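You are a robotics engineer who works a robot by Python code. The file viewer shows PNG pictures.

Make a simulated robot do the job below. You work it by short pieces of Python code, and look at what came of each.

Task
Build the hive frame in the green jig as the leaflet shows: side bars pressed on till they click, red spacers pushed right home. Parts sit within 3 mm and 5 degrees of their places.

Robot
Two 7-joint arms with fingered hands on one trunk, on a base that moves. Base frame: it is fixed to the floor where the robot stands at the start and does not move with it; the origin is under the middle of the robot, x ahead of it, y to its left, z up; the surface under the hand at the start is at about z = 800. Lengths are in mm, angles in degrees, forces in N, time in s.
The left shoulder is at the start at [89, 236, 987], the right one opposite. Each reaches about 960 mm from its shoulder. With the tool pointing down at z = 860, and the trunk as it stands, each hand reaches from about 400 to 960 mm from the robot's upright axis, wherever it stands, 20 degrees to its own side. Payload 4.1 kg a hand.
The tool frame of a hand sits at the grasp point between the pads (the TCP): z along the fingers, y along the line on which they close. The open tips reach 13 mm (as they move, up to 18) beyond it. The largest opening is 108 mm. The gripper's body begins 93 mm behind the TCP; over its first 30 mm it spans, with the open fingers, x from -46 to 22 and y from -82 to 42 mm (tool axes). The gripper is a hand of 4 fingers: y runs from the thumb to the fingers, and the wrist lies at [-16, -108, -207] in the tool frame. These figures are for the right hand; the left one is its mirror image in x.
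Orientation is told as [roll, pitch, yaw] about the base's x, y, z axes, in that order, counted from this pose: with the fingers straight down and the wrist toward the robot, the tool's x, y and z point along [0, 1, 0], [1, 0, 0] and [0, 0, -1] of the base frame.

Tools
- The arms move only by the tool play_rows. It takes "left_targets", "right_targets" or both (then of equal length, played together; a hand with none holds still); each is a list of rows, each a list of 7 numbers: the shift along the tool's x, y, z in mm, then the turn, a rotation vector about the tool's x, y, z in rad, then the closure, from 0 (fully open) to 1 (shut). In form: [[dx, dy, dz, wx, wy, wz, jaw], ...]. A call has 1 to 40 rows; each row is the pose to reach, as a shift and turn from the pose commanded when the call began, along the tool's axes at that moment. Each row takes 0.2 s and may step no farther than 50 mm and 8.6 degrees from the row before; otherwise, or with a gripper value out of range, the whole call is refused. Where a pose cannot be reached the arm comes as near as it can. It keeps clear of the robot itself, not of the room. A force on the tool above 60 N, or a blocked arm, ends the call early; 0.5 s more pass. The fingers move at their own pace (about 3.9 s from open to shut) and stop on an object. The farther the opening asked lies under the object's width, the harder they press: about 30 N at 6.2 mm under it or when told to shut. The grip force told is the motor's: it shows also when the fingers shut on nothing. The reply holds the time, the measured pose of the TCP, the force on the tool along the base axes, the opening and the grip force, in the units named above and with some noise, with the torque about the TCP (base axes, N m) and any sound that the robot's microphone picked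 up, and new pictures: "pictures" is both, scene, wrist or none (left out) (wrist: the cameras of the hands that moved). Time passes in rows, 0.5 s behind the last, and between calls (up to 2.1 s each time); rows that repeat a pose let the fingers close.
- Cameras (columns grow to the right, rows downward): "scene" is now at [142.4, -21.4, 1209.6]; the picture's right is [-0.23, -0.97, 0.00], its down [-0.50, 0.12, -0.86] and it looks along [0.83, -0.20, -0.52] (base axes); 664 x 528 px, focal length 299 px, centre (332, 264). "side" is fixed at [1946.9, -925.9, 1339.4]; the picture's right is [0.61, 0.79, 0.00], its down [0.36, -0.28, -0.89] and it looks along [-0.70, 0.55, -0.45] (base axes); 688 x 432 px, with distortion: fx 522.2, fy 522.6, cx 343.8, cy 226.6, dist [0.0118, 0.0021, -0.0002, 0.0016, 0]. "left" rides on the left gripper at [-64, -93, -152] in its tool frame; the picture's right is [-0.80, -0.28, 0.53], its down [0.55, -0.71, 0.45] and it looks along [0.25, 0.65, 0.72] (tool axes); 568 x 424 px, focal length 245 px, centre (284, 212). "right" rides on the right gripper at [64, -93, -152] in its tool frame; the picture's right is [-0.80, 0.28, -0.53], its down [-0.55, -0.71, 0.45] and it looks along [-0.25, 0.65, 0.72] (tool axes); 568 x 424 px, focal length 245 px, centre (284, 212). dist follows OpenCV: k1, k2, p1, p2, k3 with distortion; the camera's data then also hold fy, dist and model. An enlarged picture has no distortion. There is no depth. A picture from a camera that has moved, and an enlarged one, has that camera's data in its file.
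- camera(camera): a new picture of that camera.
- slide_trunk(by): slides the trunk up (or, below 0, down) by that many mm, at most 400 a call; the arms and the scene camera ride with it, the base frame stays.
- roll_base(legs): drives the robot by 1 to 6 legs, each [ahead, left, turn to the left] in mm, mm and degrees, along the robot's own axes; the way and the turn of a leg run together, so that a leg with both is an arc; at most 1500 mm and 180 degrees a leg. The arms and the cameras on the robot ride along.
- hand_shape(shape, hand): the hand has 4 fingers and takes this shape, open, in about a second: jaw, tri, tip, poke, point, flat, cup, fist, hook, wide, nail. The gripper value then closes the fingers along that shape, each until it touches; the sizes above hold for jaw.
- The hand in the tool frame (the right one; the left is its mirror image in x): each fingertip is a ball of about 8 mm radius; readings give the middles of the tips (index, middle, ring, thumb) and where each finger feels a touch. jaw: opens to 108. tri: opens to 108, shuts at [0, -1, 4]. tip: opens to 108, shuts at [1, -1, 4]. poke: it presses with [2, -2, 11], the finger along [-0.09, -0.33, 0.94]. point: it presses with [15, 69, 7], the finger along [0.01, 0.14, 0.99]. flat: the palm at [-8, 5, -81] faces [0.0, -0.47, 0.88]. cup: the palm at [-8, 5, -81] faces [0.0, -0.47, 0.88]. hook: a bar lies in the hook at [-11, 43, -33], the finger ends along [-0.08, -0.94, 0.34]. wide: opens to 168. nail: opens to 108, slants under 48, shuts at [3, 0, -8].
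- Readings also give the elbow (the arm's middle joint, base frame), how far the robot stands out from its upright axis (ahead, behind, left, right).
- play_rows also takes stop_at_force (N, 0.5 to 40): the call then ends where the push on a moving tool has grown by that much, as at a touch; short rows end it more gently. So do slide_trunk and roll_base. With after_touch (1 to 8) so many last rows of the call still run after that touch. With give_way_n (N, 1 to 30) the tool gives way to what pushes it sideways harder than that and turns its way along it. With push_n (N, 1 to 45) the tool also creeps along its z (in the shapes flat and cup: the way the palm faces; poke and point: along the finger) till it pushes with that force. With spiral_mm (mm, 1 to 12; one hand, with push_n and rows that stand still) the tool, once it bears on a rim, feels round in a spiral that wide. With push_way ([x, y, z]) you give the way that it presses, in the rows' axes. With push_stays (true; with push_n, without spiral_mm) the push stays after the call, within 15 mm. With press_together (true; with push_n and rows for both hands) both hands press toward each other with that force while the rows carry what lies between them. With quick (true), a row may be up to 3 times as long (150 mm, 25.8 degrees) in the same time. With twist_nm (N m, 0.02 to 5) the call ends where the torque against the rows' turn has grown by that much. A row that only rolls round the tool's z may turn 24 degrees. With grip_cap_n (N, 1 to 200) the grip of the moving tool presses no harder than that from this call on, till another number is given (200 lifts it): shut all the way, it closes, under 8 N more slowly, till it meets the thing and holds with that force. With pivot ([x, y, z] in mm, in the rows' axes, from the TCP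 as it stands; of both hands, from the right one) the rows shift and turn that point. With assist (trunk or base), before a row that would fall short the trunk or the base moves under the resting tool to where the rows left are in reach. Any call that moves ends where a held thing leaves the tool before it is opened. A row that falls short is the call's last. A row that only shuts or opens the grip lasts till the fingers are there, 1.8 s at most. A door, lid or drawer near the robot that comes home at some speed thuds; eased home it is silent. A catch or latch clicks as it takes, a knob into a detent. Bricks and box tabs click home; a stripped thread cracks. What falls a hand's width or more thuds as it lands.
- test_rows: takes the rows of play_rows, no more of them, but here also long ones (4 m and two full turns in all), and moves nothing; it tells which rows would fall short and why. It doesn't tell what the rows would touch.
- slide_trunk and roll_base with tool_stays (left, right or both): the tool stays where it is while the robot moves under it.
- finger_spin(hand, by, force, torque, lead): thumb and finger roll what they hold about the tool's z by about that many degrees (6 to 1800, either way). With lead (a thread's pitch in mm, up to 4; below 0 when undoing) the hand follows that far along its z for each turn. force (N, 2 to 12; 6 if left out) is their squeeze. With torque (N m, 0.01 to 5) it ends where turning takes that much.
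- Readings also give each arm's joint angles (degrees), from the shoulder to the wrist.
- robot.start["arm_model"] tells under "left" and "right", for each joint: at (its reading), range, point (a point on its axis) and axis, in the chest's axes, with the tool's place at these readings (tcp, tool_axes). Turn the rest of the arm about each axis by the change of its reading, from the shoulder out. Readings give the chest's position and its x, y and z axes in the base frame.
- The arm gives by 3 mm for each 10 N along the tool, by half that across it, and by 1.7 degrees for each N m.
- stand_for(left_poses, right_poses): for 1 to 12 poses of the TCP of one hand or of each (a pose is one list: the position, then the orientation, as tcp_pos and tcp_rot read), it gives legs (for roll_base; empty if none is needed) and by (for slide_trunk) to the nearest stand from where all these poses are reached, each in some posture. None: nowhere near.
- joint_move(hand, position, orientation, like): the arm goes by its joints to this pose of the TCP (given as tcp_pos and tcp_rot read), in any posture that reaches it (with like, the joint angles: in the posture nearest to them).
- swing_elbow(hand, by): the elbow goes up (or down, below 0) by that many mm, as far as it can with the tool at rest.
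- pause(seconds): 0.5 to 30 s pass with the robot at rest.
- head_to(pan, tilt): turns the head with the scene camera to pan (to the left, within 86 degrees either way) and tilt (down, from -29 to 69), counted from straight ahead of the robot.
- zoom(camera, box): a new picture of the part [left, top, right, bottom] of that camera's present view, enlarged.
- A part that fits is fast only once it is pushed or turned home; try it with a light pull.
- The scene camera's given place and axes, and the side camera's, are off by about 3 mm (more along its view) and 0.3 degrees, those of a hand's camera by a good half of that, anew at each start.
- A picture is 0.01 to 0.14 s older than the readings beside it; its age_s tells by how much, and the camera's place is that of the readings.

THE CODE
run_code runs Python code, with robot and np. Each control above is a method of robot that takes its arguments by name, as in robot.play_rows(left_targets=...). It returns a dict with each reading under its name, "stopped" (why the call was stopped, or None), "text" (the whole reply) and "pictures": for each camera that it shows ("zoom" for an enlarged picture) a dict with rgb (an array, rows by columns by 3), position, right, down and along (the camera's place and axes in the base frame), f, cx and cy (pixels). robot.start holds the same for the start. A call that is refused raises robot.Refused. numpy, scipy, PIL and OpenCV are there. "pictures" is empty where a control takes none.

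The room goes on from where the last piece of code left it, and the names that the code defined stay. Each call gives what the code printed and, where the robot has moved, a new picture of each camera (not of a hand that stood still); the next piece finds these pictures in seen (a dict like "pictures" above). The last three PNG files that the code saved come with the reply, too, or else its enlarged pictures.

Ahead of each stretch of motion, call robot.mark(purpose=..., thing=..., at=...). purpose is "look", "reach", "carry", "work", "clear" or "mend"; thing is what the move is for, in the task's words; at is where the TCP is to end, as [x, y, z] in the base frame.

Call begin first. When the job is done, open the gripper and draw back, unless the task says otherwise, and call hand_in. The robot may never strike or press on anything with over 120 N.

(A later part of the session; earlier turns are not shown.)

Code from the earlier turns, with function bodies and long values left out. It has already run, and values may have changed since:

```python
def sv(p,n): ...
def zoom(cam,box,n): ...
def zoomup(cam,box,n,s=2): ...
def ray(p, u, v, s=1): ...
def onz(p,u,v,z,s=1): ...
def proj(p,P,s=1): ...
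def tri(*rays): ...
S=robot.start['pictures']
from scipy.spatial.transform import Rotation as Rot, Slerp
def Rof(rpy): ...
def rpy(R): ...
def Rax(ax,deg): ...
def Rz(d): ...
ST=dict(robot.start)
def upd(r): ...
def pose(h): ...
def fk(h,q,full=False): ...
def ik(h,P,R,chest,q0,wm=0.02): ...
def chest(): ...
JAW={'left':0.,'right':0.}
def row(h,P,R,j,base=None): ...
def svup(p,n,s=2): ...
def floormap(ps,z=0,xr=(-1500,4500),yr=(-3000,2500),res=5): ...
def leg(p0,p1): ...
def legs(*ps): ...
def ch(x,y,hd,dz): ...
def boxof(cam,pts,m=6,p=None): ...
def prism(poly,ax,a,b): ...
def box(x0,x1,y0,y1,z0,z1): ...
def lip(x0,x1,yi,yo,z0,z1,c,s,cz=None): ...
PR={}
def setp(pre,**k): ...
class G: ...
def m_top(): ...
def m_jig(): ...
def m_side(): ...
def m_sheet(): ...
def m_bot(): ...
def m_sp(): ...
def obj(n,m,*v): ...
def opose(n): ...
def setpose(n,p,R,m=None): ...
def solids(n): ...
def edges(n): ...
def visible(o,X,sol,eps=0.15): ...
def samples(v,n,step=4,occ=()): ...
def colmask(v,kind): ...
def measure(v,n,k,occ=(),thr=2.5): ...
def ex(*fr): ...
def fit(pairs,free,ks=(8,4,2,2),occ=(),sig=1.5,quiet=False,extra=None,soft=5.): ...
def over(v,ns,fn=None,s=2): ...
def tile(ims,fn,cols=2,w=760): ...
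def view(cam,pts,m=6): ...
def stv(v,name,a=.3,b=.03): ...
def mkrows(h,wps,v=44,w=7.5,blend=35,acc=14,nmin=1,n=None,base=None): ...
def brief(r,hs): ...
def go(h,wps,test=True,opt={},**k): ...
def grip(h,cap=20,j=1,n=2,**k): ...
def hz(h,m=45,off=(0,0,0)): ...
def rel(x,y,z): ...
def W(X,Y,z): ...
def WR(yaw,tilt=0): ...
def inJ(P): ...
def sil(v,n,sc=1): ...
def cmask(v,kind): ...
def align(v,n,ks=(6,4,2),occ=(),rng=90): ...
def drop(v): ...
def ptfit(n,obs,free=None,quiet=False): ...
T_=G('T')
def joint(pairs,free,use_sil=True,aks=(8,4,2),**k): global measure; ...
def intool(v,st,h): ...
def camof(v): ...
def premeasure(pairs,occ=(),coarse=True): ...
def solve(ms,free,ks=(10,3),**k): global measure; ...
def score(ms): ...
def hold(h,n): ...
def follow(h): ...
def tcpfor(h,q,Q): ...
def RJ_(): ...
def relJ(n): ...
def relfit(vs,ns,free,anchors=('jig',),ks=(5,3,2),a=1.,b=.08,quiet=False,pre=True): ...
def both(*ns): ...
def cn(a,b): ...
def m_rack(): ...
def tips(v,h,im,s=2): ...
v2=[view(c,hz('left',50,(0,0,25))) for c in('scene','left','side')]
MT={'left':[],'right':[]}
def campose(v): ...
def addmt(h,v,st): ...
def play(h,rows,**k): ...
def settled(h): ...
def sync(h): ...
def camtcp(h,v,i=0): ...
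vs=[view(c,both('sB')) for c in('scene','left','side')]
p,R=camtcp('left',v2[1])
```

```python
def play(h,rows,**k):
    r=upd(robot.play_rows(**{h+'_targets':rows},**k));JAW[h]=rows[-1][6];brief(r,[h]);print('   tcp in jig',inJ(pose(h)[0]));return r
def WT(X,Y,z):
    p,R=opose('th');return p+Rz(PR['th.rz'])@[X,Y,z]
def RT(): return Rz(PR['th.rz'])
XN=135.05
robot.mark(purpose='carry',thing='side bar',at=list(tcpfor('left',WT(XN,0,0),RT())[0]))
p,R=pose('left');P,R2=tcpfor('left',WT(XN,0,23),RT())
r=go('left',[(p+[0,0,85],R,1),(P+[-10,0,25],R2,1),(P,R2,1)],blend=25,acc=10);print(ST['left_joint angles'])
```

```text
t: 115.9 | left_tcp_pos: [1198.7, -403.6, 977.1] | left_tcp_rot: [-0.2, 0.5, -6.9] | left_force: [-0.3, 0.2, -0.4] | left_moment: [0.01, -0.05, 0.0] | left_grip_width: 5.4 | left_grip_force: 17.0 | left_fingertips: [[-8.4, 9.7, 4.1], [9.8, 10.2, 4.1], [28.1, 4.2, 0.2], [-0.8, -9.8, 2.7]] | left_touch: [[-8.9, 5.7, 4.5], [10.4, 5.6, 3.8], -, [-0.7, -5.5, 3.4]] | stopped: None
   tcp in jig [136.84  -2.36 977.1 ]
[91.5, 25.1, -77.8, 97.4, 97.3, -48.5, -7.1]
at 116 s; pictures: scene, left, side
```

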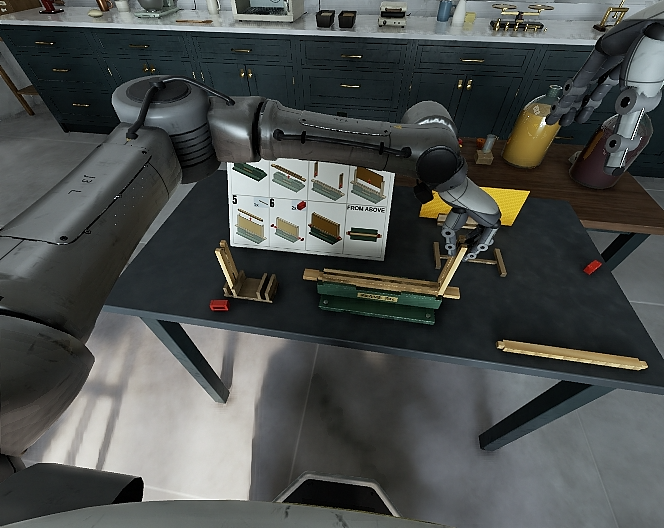

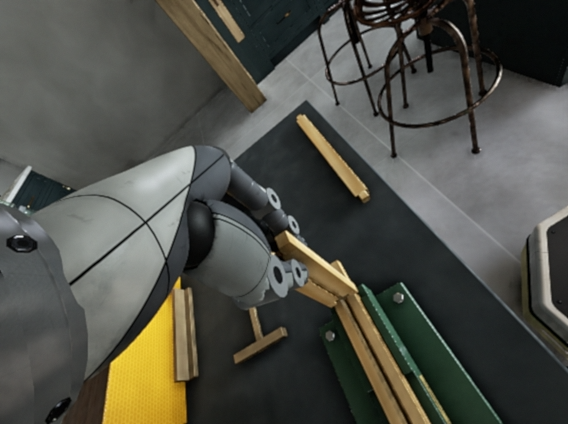

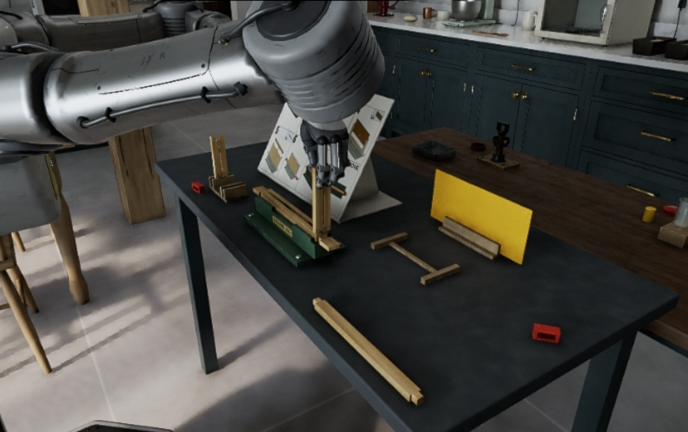

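```python
follow('left');print(relJ('sB'))
def around(P,m): return np.array([np.array(P)+m*np.array(d) for d in [(1,0,0),(-1,0,0),(0,1,0),(0,-1,0),(0,0,1),(0,0,-1)]])
def relT(n):
    q,Q=opose(n);return np.r_[RT().T@(q-opose('th')[0]),Rot.from_matrix(RT().T@Q).as_euler('xyz',degrees=True)]
vs=[view(c,np.r_[both('sB'),around(WT(XN,0,-10),45)]) for c in('scene','left','right','side')]
relfit(vs,['sB'],ex('sB'),anchors=('jig','th'),a=1.5);print(relT('sB'))
tile([over(v,['th','jig','sB']) for v in vs],'z1.png',w=840)
vz=[view(c,around(WT(XN,0,15),25),m=0) for c in('scene','left','right','side')]
tile([v['rgb'] for v in vz],'z2.png',w=840)
```

```text
[136.23   0.18 867.84  -0.37   0.31   0.42]
scene/sB:428:0.25 scene/jig:429:0.50 scene/th:746:0.50 left/sB:469:0.75 left/jig:380:0.75 left/th:1060:0.50 right/sB:363:0.50 right/jig:522:0.50 right/th:860:0.50 side/sB:348:0.50 side/jig:450:0.50 side/th:709:0.25
s6left [ 2.45 -0.94 -3.43 -0.16 -0.24  0.03]
s6right [-0.82  2.91 -2.53  0.09  0.13  0.11]
s6scene [-0.74  0.73 -1.05  0.04  0.04 -0.05]
s6side [ 0.02  0.05  0.02 -0.   -0.   -0.  ]
sB in jig frame [131.51  -2.64 866.89  -0.15   2.53  -0.51]
[130.7   -1.75  21.98  -0.15   2.53  -0.42]
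at 116 s; pictures: z1.png, z2.png
```

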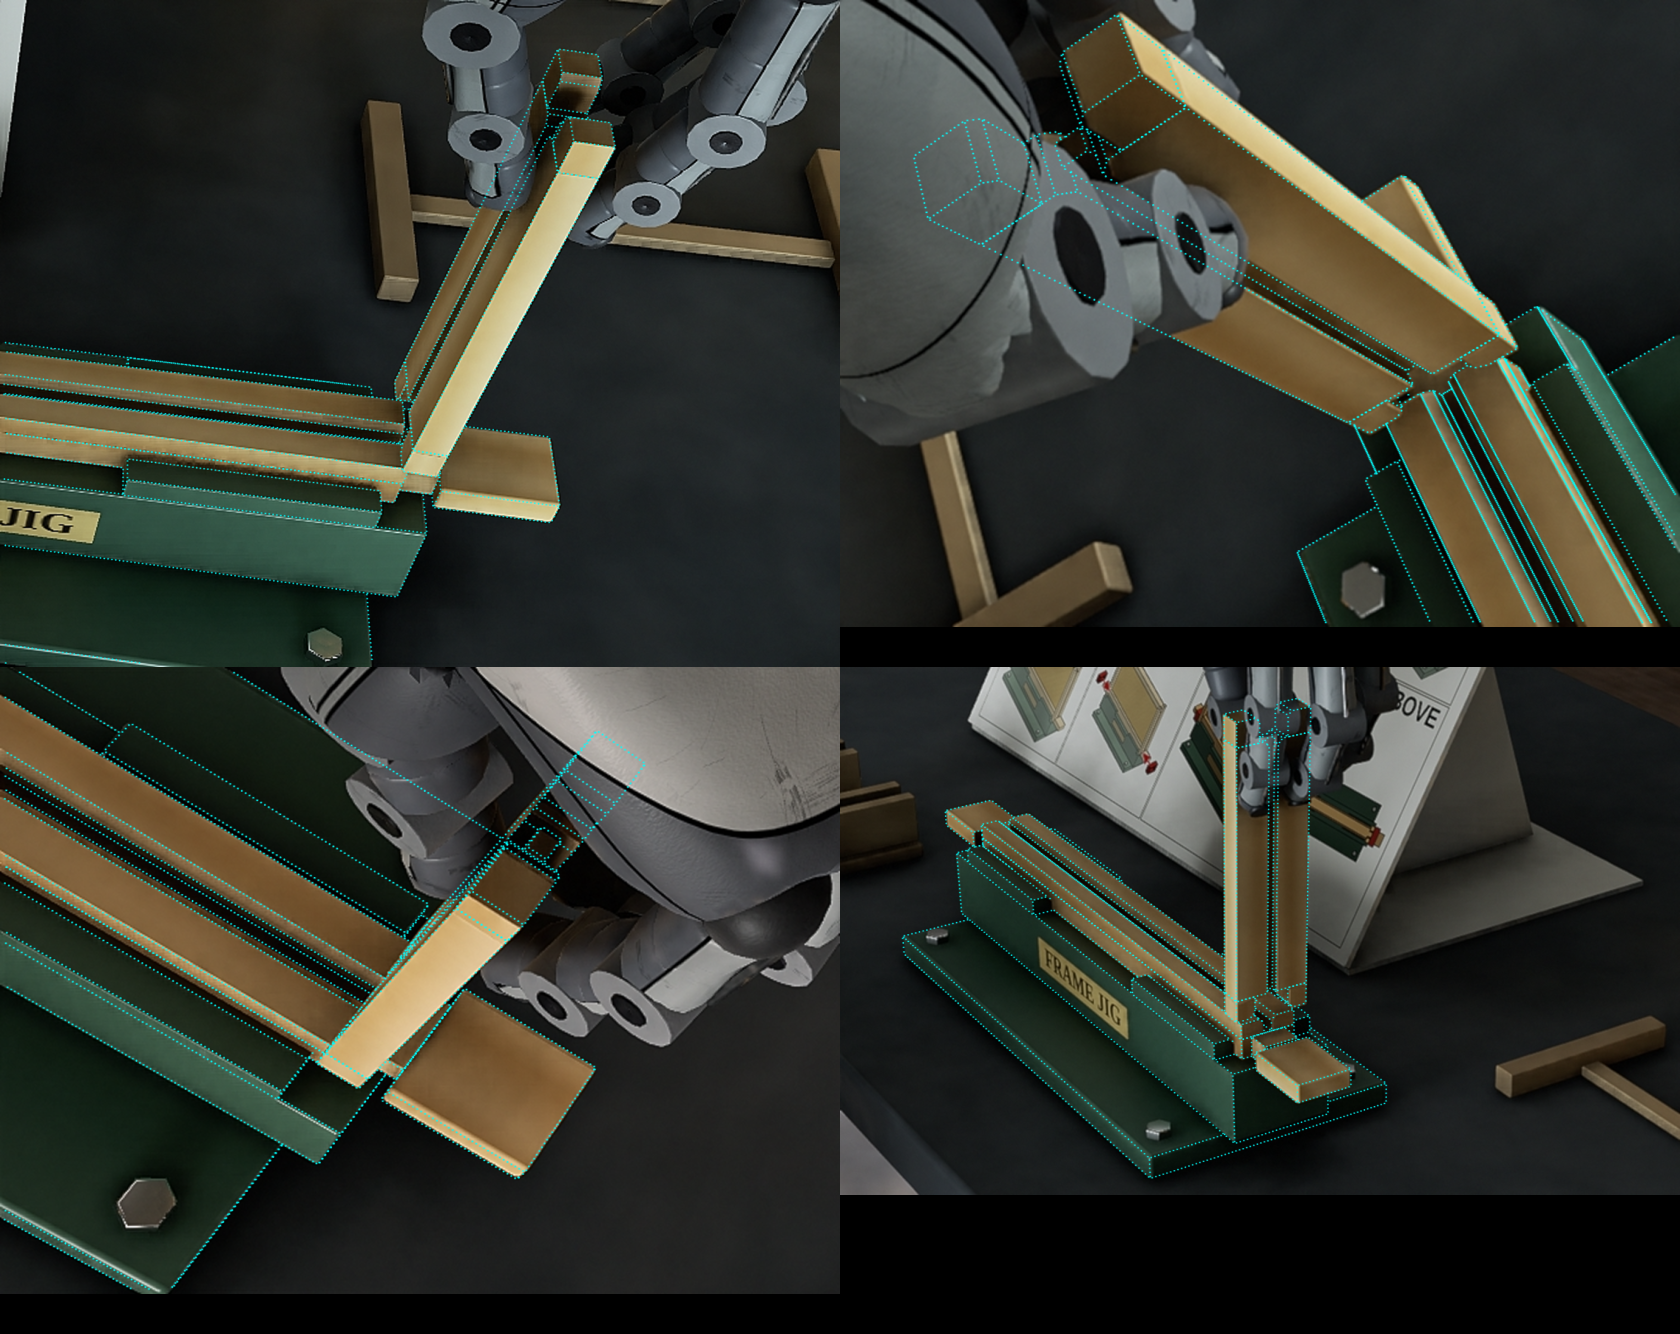

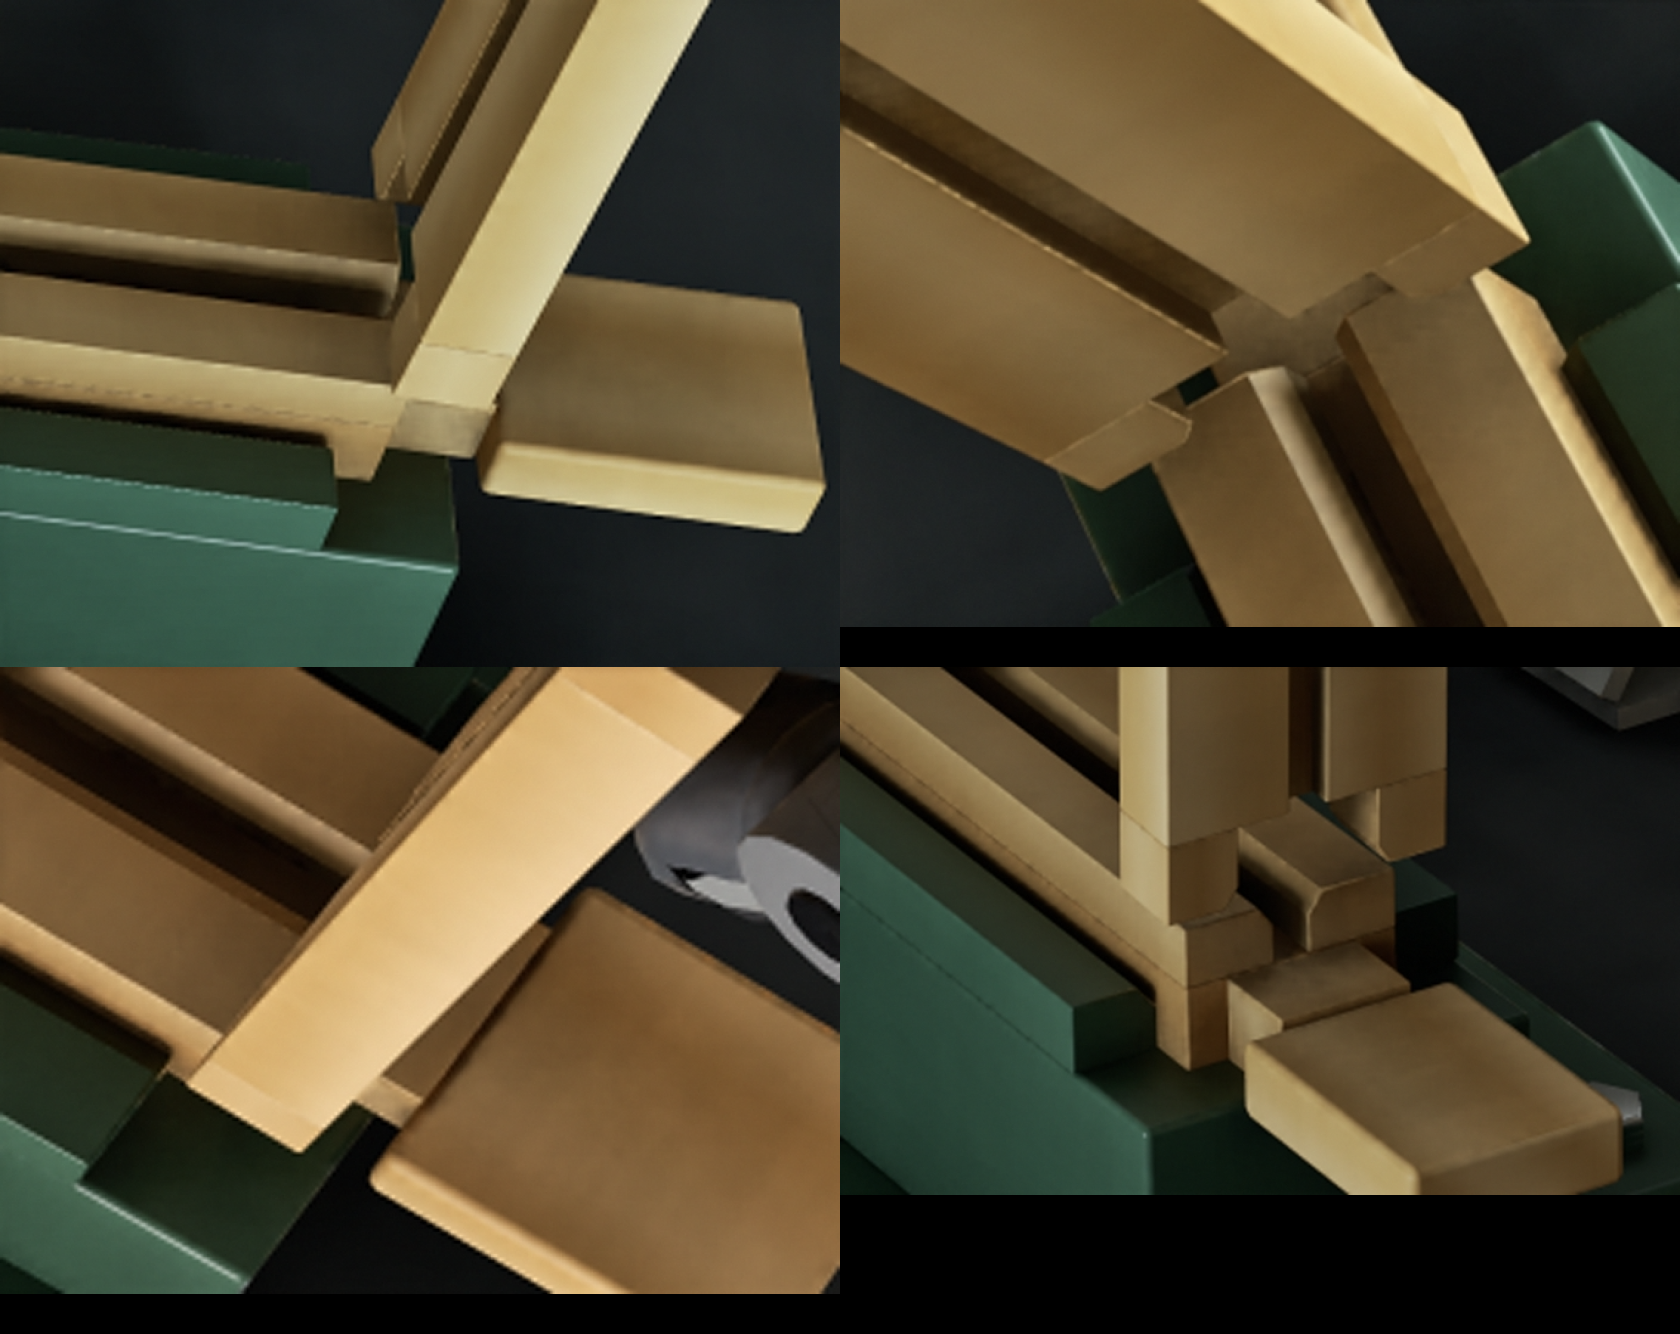

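```python
for a,b in zip(vz,vs): a['st']=b['st']
occ=('sB','th','jig')
fit([(v,n) for v in vs+vz for n in occ],ex('sB','S:z0,fb,cb,H,z1','T:n,hn,hl,Lb,L,wn',*set(v['st'] for v in vs)),ks=(5,3,2),occ=occ,quiet=True)
print(relT('sB'),{k:round(PR[k],2) for k in ex('S','T')})
XN=T_.Lb/2+T_.n/2;print(XN)
hold('left','sB')
P,R=tcpfor('left',WT(XN+.8,0,20),RT());P2,_=tcpfor('left',WT(XN+.5,0,11.5),RT())
p,R1=pose('left')
rows=mkrows('left',[(P,R,1)],n=3,acc=1)+[row('left',P+(P2-P)*t,R,1) for t in(.3,.65,.9,1)]
r=play('left',rows,stop_at_force=4)
```

```text
[130.63  -1.39  21.39   0.13   2.56  -0.3 ] {'S.t': 10.0, 'S.w': 34.0, 'S.H': 135.82, 'S.z1': 124.77, 'S.z0': 9.48, 'S.g': 4.23, 'S.tw': 3.95, 'S.f': 13.08, 'S.c': 1.67, 'S.cg': 2.15, 'S.fb': 16.64, 'S.cb': 2.23, 'T.L': 349.67, 'T.Lb': 258.23, 'T.w': 26.12, 'T.h': 16.5, 'T.h0': 9.31, 'T.g': 3.68, 'T.c': 2.09, 'T.n': 11.55, 'T.wn': 15.84, 'T.hn': 9.37, 'T.hl': 7.8}
134.88955830651983
t: 117.8 | left_tcp_pos: [1196.8, -400.7, 966.7] | left_tcp_rot: [-0.4, -2.2, -7.0] | left_force: [0.3, -0.3, -0.7] | left_moment: [-0.02, -0.01, -0.02] | left_grip_width: 5.7 | left_grip_force: 17.1 | left_fingertips: [[-8.4, 9.7, 4.1], [9.8, 10.2, 4.1], [28.1, 4.2, 0.2], [-0.8, -9.8, 2.7]] | left_touch: [[-9.1, 4.3, 4.3], [10.3, 4.6, 4.3], -, [-0.3, -4.4, 2.9]] | stopped: None
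   tcp in jig [134.7    0.37 966.7 ]
at 118 s; pictures: scene, left, side
```

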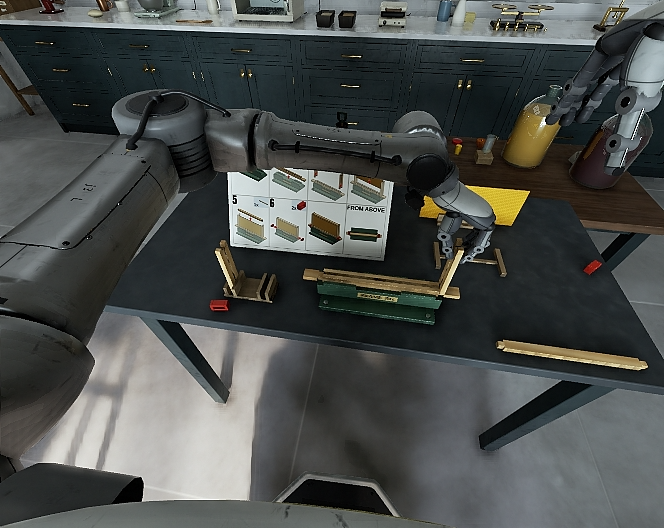

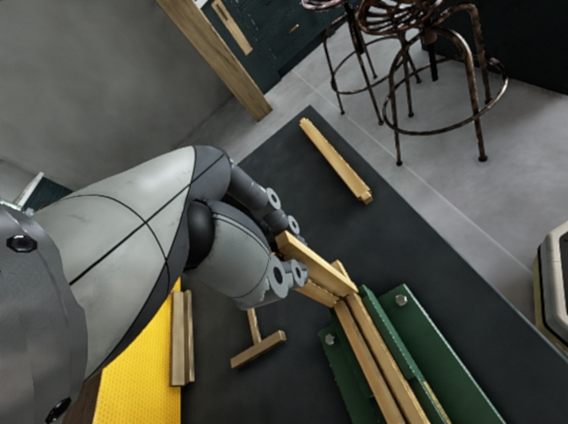

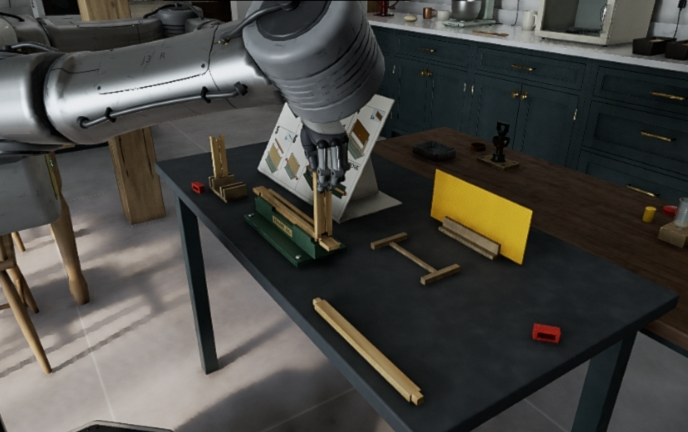

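```python
def meas_side(n,X,cams=('scene','left','right','side'),fol='left',extra=()):
    if fol: follow(fol);print('pred',relT(n))
    vs=[view(c,np.r_[both(n),around(WT(X,0,-10),45)]) for c in cams];vs=[v for v in vs if v]
    relfit(vs,[n],ex(n),anchors=('jig','th')+extra,a=1.5,quiet=True)
    vz=[view(v['cam'],around(WT(X,0,12),25),m=0) for v in vs]
    for a,b in zip(vz,vs):
        if a: a['st']=b['st']
    vz=[v for v in vz if v]
    occ=(n,'th','jig')+extra
    fit([(v,m) for v in vs+vz for m in occ],ex(n,*set(v['st'] for v in vs)),ks=(5,3,2),occ=occ,quiet=True)
    print('meas',relT(n))
    tile([over(v,occ) for v in vs],'z1.png',w=700);tile([over(v,occ) for v in vz],'z2.png',w=700)
    return vs,vz
vs,vz=meas_side('sB',XN)
```

```text
pred [133.7    0.78  10.86  -0.14  -0.13  -0.41]
meas [134.47   0.46  11.31  -0.13  -0.12  -0.26]
at 118 s; pictures: z1.png, z2.png
```

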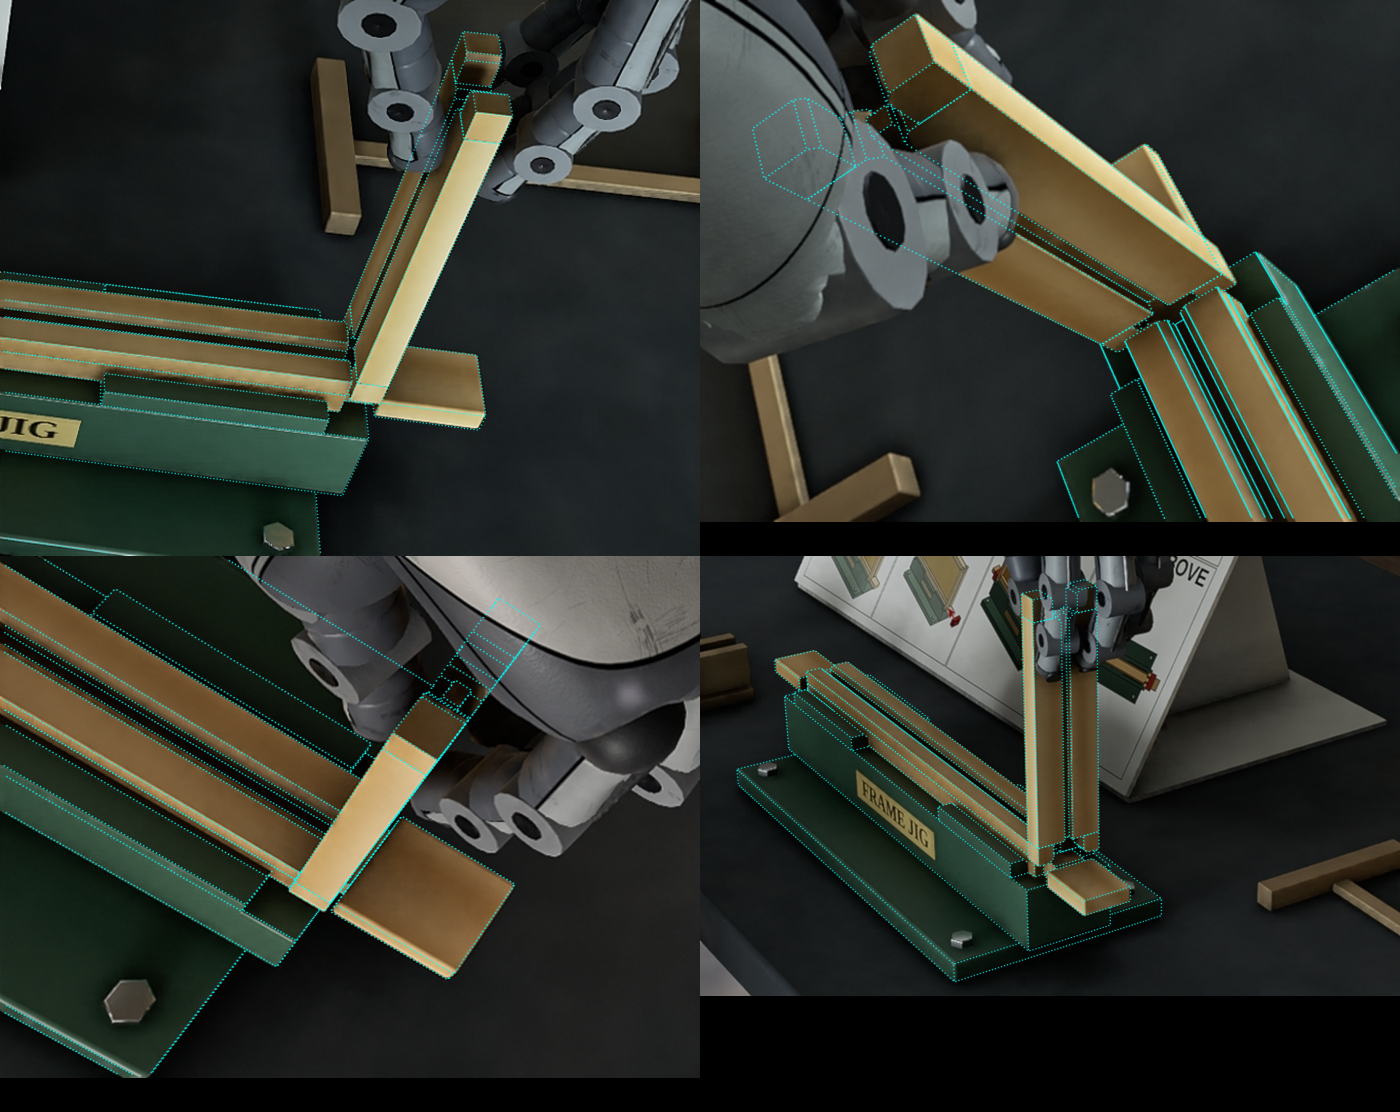

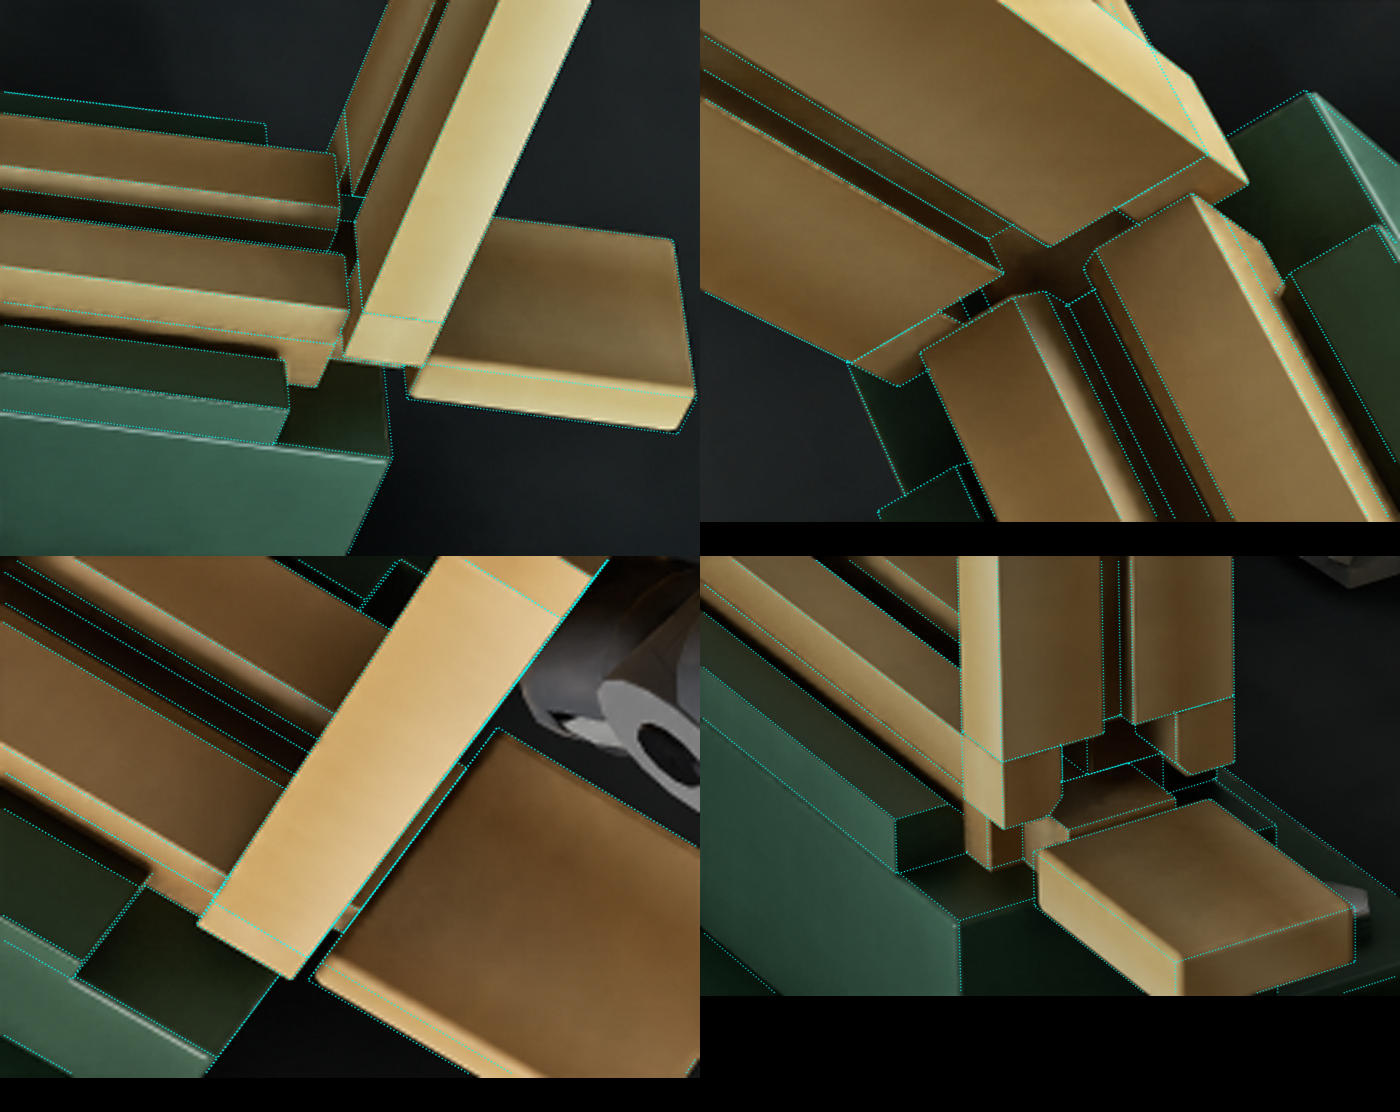

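```python
hold('left','sB')
robot.mark(purpose='work',thing='side bar',at=list(tcpfor('left',WT(XN,0,0),RT())[0]))
p,R=pose('left');d0=WT(XN-.1,0.1,0)-opose('sB')[0];d0[2]=0
rows=[row('left',p+d0+[0,0,-z],R,1) for z in np.arange(2,17.1,1.5)]
r=play('left',rows,stop_at_force=20)
```

```text
t: 120.5 | left_tcp_pos: [1198.0, -402.8, 954.0] | left_tcp_rot: [-0.4, -2.3, -7.0] | left_force: [0.5, 0.2, 7.9] | left_moment: [-0.01, -0.02, 0.01] | left_grip_width: 6.7 | left_grip_force: 16.6 | left_fingertips: [[-8.4, 9.7, 4.1], [9.8, 10.2, 4.1], [28.1, 4.2, 0.2], [-1.2, -10.8, 1.6]] | left_touch: [[-8.8, 5.3, 4.4], [9.8, 4.5, 4.0], -, [-0.9, -5.6, 3.7]] | heard: snap | stopped: None
   tcp in jig [136.08  -1.62 954.  ]
at 120 s; pictures: scene, left, side
```

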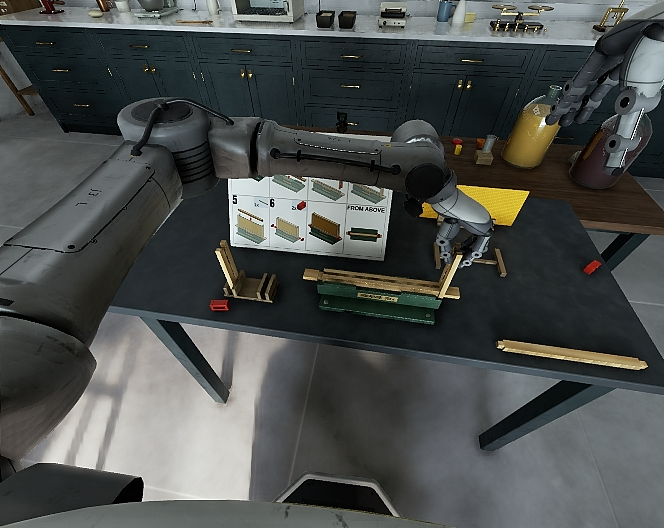

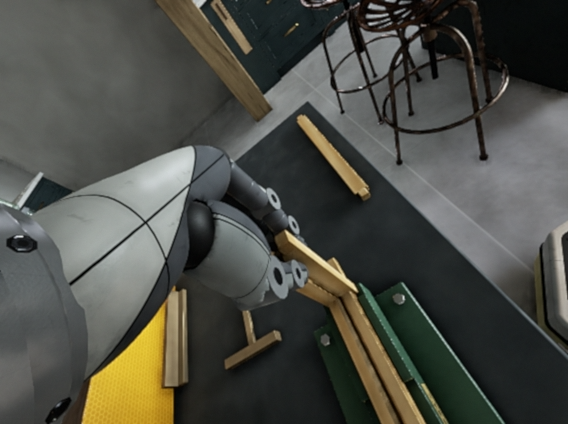

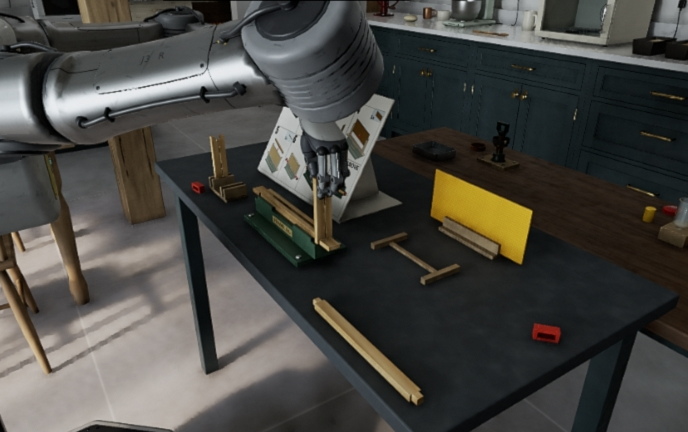

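```python
vs,vz=meas_side('sB',XN)
```

```text
pred [136.05  -1.54  -1.39  -0.13  -0.22  -0.26]
meas [135.21   0.74  -0.49   0.1   -0.12  -0.77]
at 120 s; pictures: z1.png, z2.png
```

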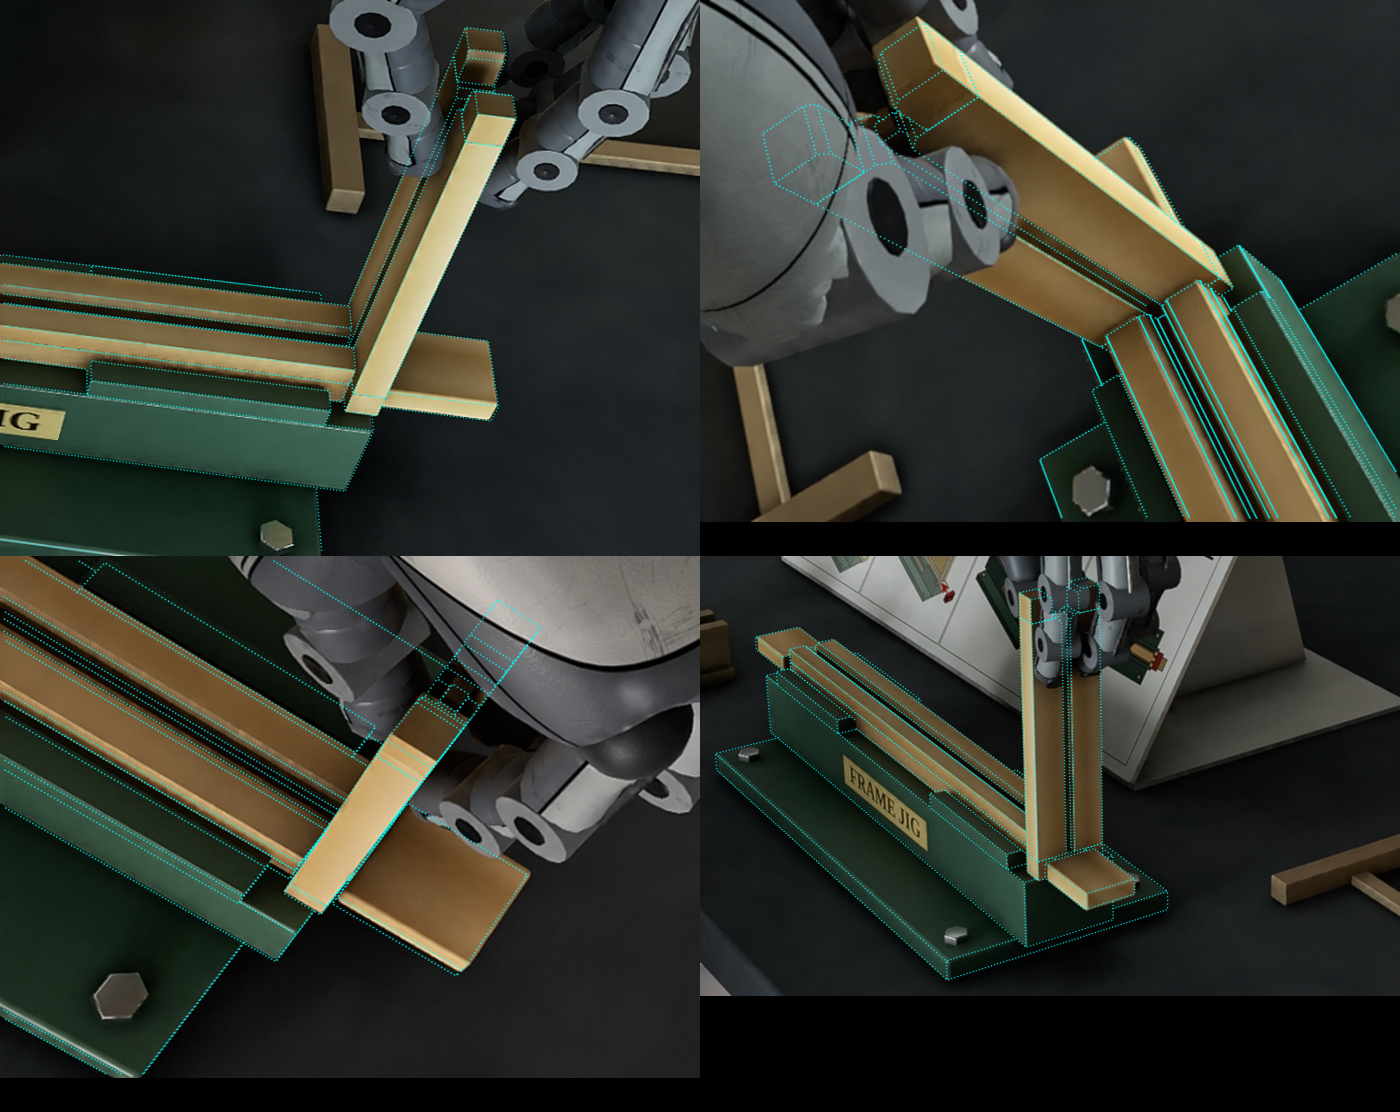

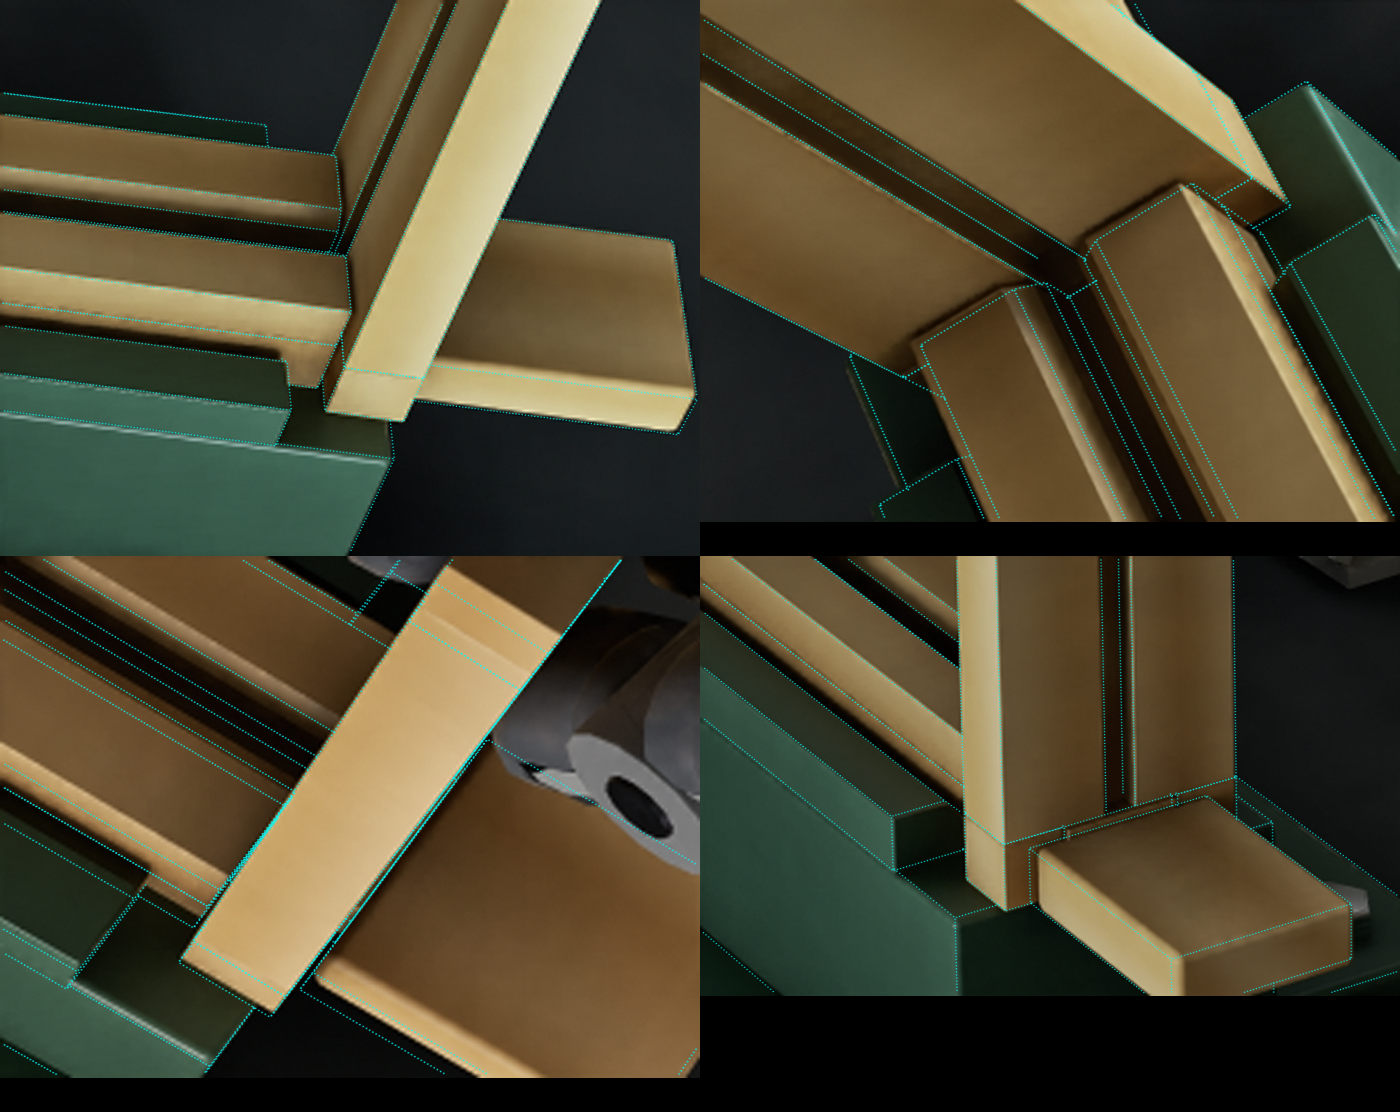

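```python
def dmove(h,ds,j=None,**k):
    p,R=pose(h);return play(h,[row(h,p+RJ_()@np.array(d,float),R,JAW[h] if j is None else j) for d in ds],**k)
r=dmove('left',[(0,0,3),(0,0,6),(0,0,8)])
vz2=[view(c,around(WT(XN,0,12),25),m=0) for c in('scene','side')]
tile([vz[0]['rgb'],vz[3]['rgb']]+[v['rgb'] for v in vz2],'z1.png',w=700)
```

```text
t: 121.6 | left_tcp_pos: [1197.9, -401.5, 958.3] | left_tcp_rot: [-0.4, -2.2, -7.0] | left_force: [-0.3, -0.1, -1.0] | left_moment: [0.02, -0.02, 0.03] | left_grip_width: 6.1 | left_grip_force: 17.1 | left_fingertips: [[-8.4, 9.7, 4.1], [9.5, 10.4, 3.8], [28.1, 4.2, 0.2], [-0.4, -11.0, 2.9]] | left_touch: [[-9.1, 5.1, 4.2], [8.9, 5.3, 4.4], -, [-0.3, -4.7, 3.0]] | stopped: None
   tcp in jig [135.87  -0.34 958.3 ]
at 122 s; pictures: scene, left, side, z1.png
```

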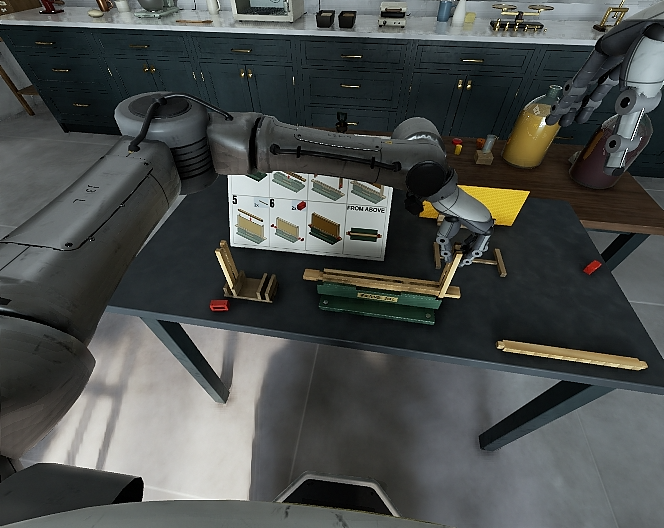

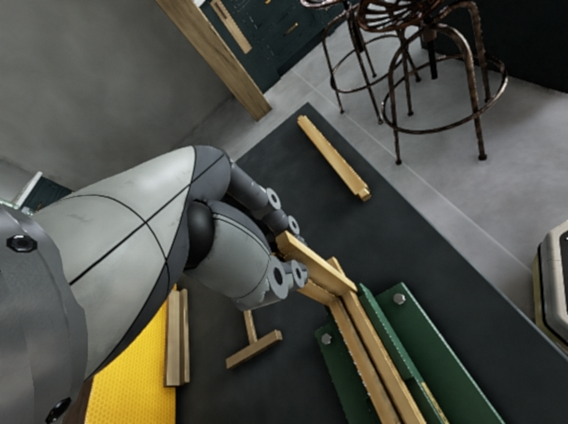

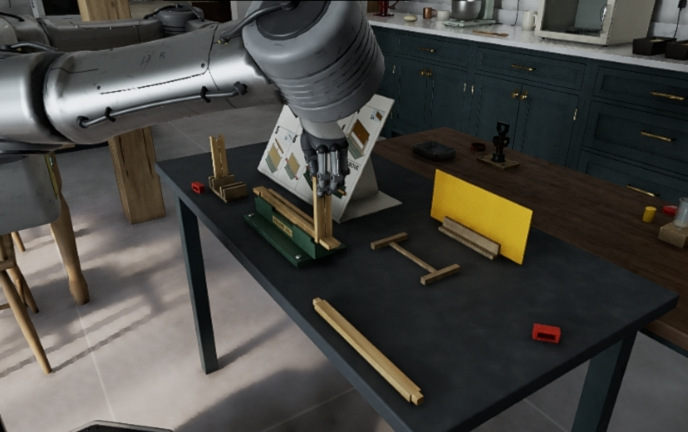

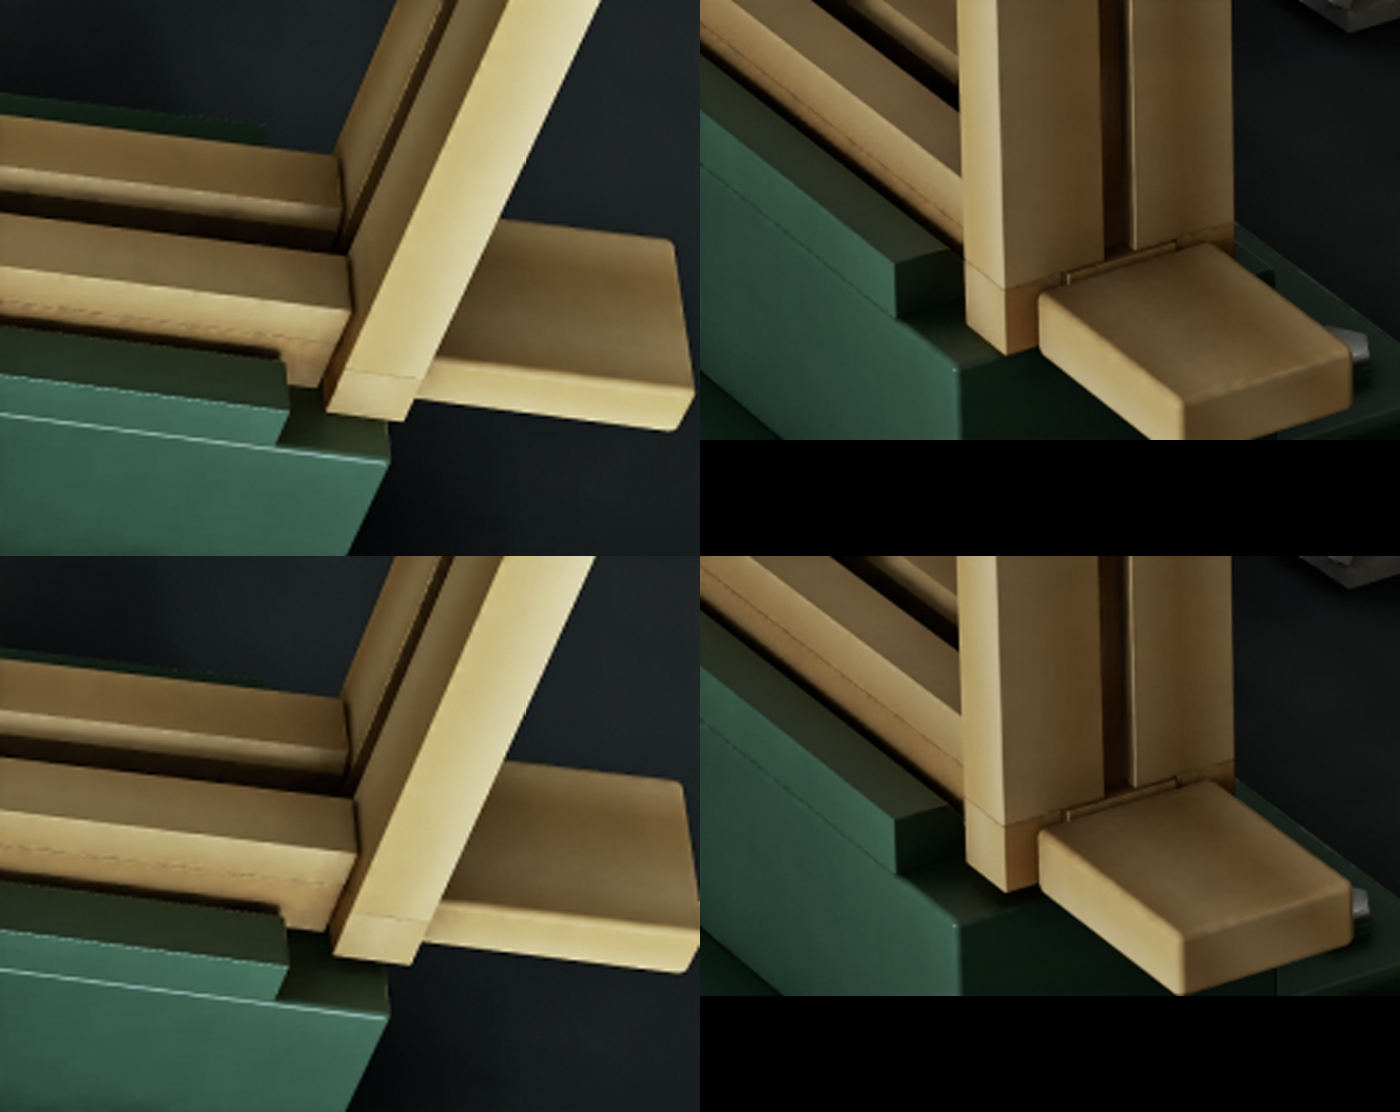

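```python
r=dmove('left',[(-.6,0,-2),(-.8,0,-4)])
robot.mark(purpose='clear',thing='side bar',at=list(W(136,0,1025)))
r=play('left',[[0,0,0,0,0,0,.72]])
robot.mark(purpose='reach',thing='side bar',at=list(W(-340,-31.5,918)))
p,R=pose('left')
r=go('left',[(p+[0,0,85],R,.72),(W(-340,-31.5,1005),WR(-90),.72),(W(-340,-31.5,918),WR(-90),.72)],blend=25,acc=7)
```

```text
t: 122.5 | left_tcp_pos: [1196.3, -403.2, 955.6] | left_tcp_rot: [-0.4, -2.1, -7.0] | left_force: [0.8, -0.5, 3.1] | left_moment: [-0.01, -0.02, 0.04] | left_grip_width: 5.7 | left_grip_force: 17.0 | left_fingertips: [[-8.4, 9.7, 4.1], [9.5, 10.4, 3.8], [28.1, 4.2, 0.2], [-0.4, -11.0, 2.9]] | left_touch: [[-9.4, 5.2, 4.0], [8.9, 5.8, 4.0], -, [-1.2, -5.0, 2.6]] | stopped: None
   tcp in jig [134.42  -2.17 955.6 ]
t: 124.0 | left_tcp_pos: [1197.1, -402.5, 954.4] | left_tcp_rot: [-0.4, -2.1, -7.0] | left_force: [-0.4, 0.4, 0.2] | left_mean force: [0.04, -0.36, 0.97] | left_moment: [0.02, 0.0, 0.0] | left_grip_width: 29.6 | left_grip_force: 0.1 | left_fingertips: [[-8.4, 23.4, 4.2], [9.5, 22.6, 3.2], [28.2, 23.6, -0.1], [0.9, -22.8, 2.4]] | stopped: None
   tcp in jig [135.16  -1.4  954.4 ]
t: 129.1 | left_tcp_pos: [721.5, -391.8, 915.7] | left_tcp_rot: [0.4, -0.3, -4.9] | left_force: [0.0, -0.9, 0.3] | left_moment: [0.0, -0.01, 0.04] | left_grip_width: 29.7 | left_grip_force: 0.0 | left_fingertips: [[-8.4, 23.4, 4.2], [9.5, 22.6, 3.2], [28.2, 23.6, -0.1], [0.9, -22.8, 2.4]] | stopped: None
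   tcp in jig [-339.6   -31.69  915.7 ]
at 129 s; pictures: scene, left, side
```

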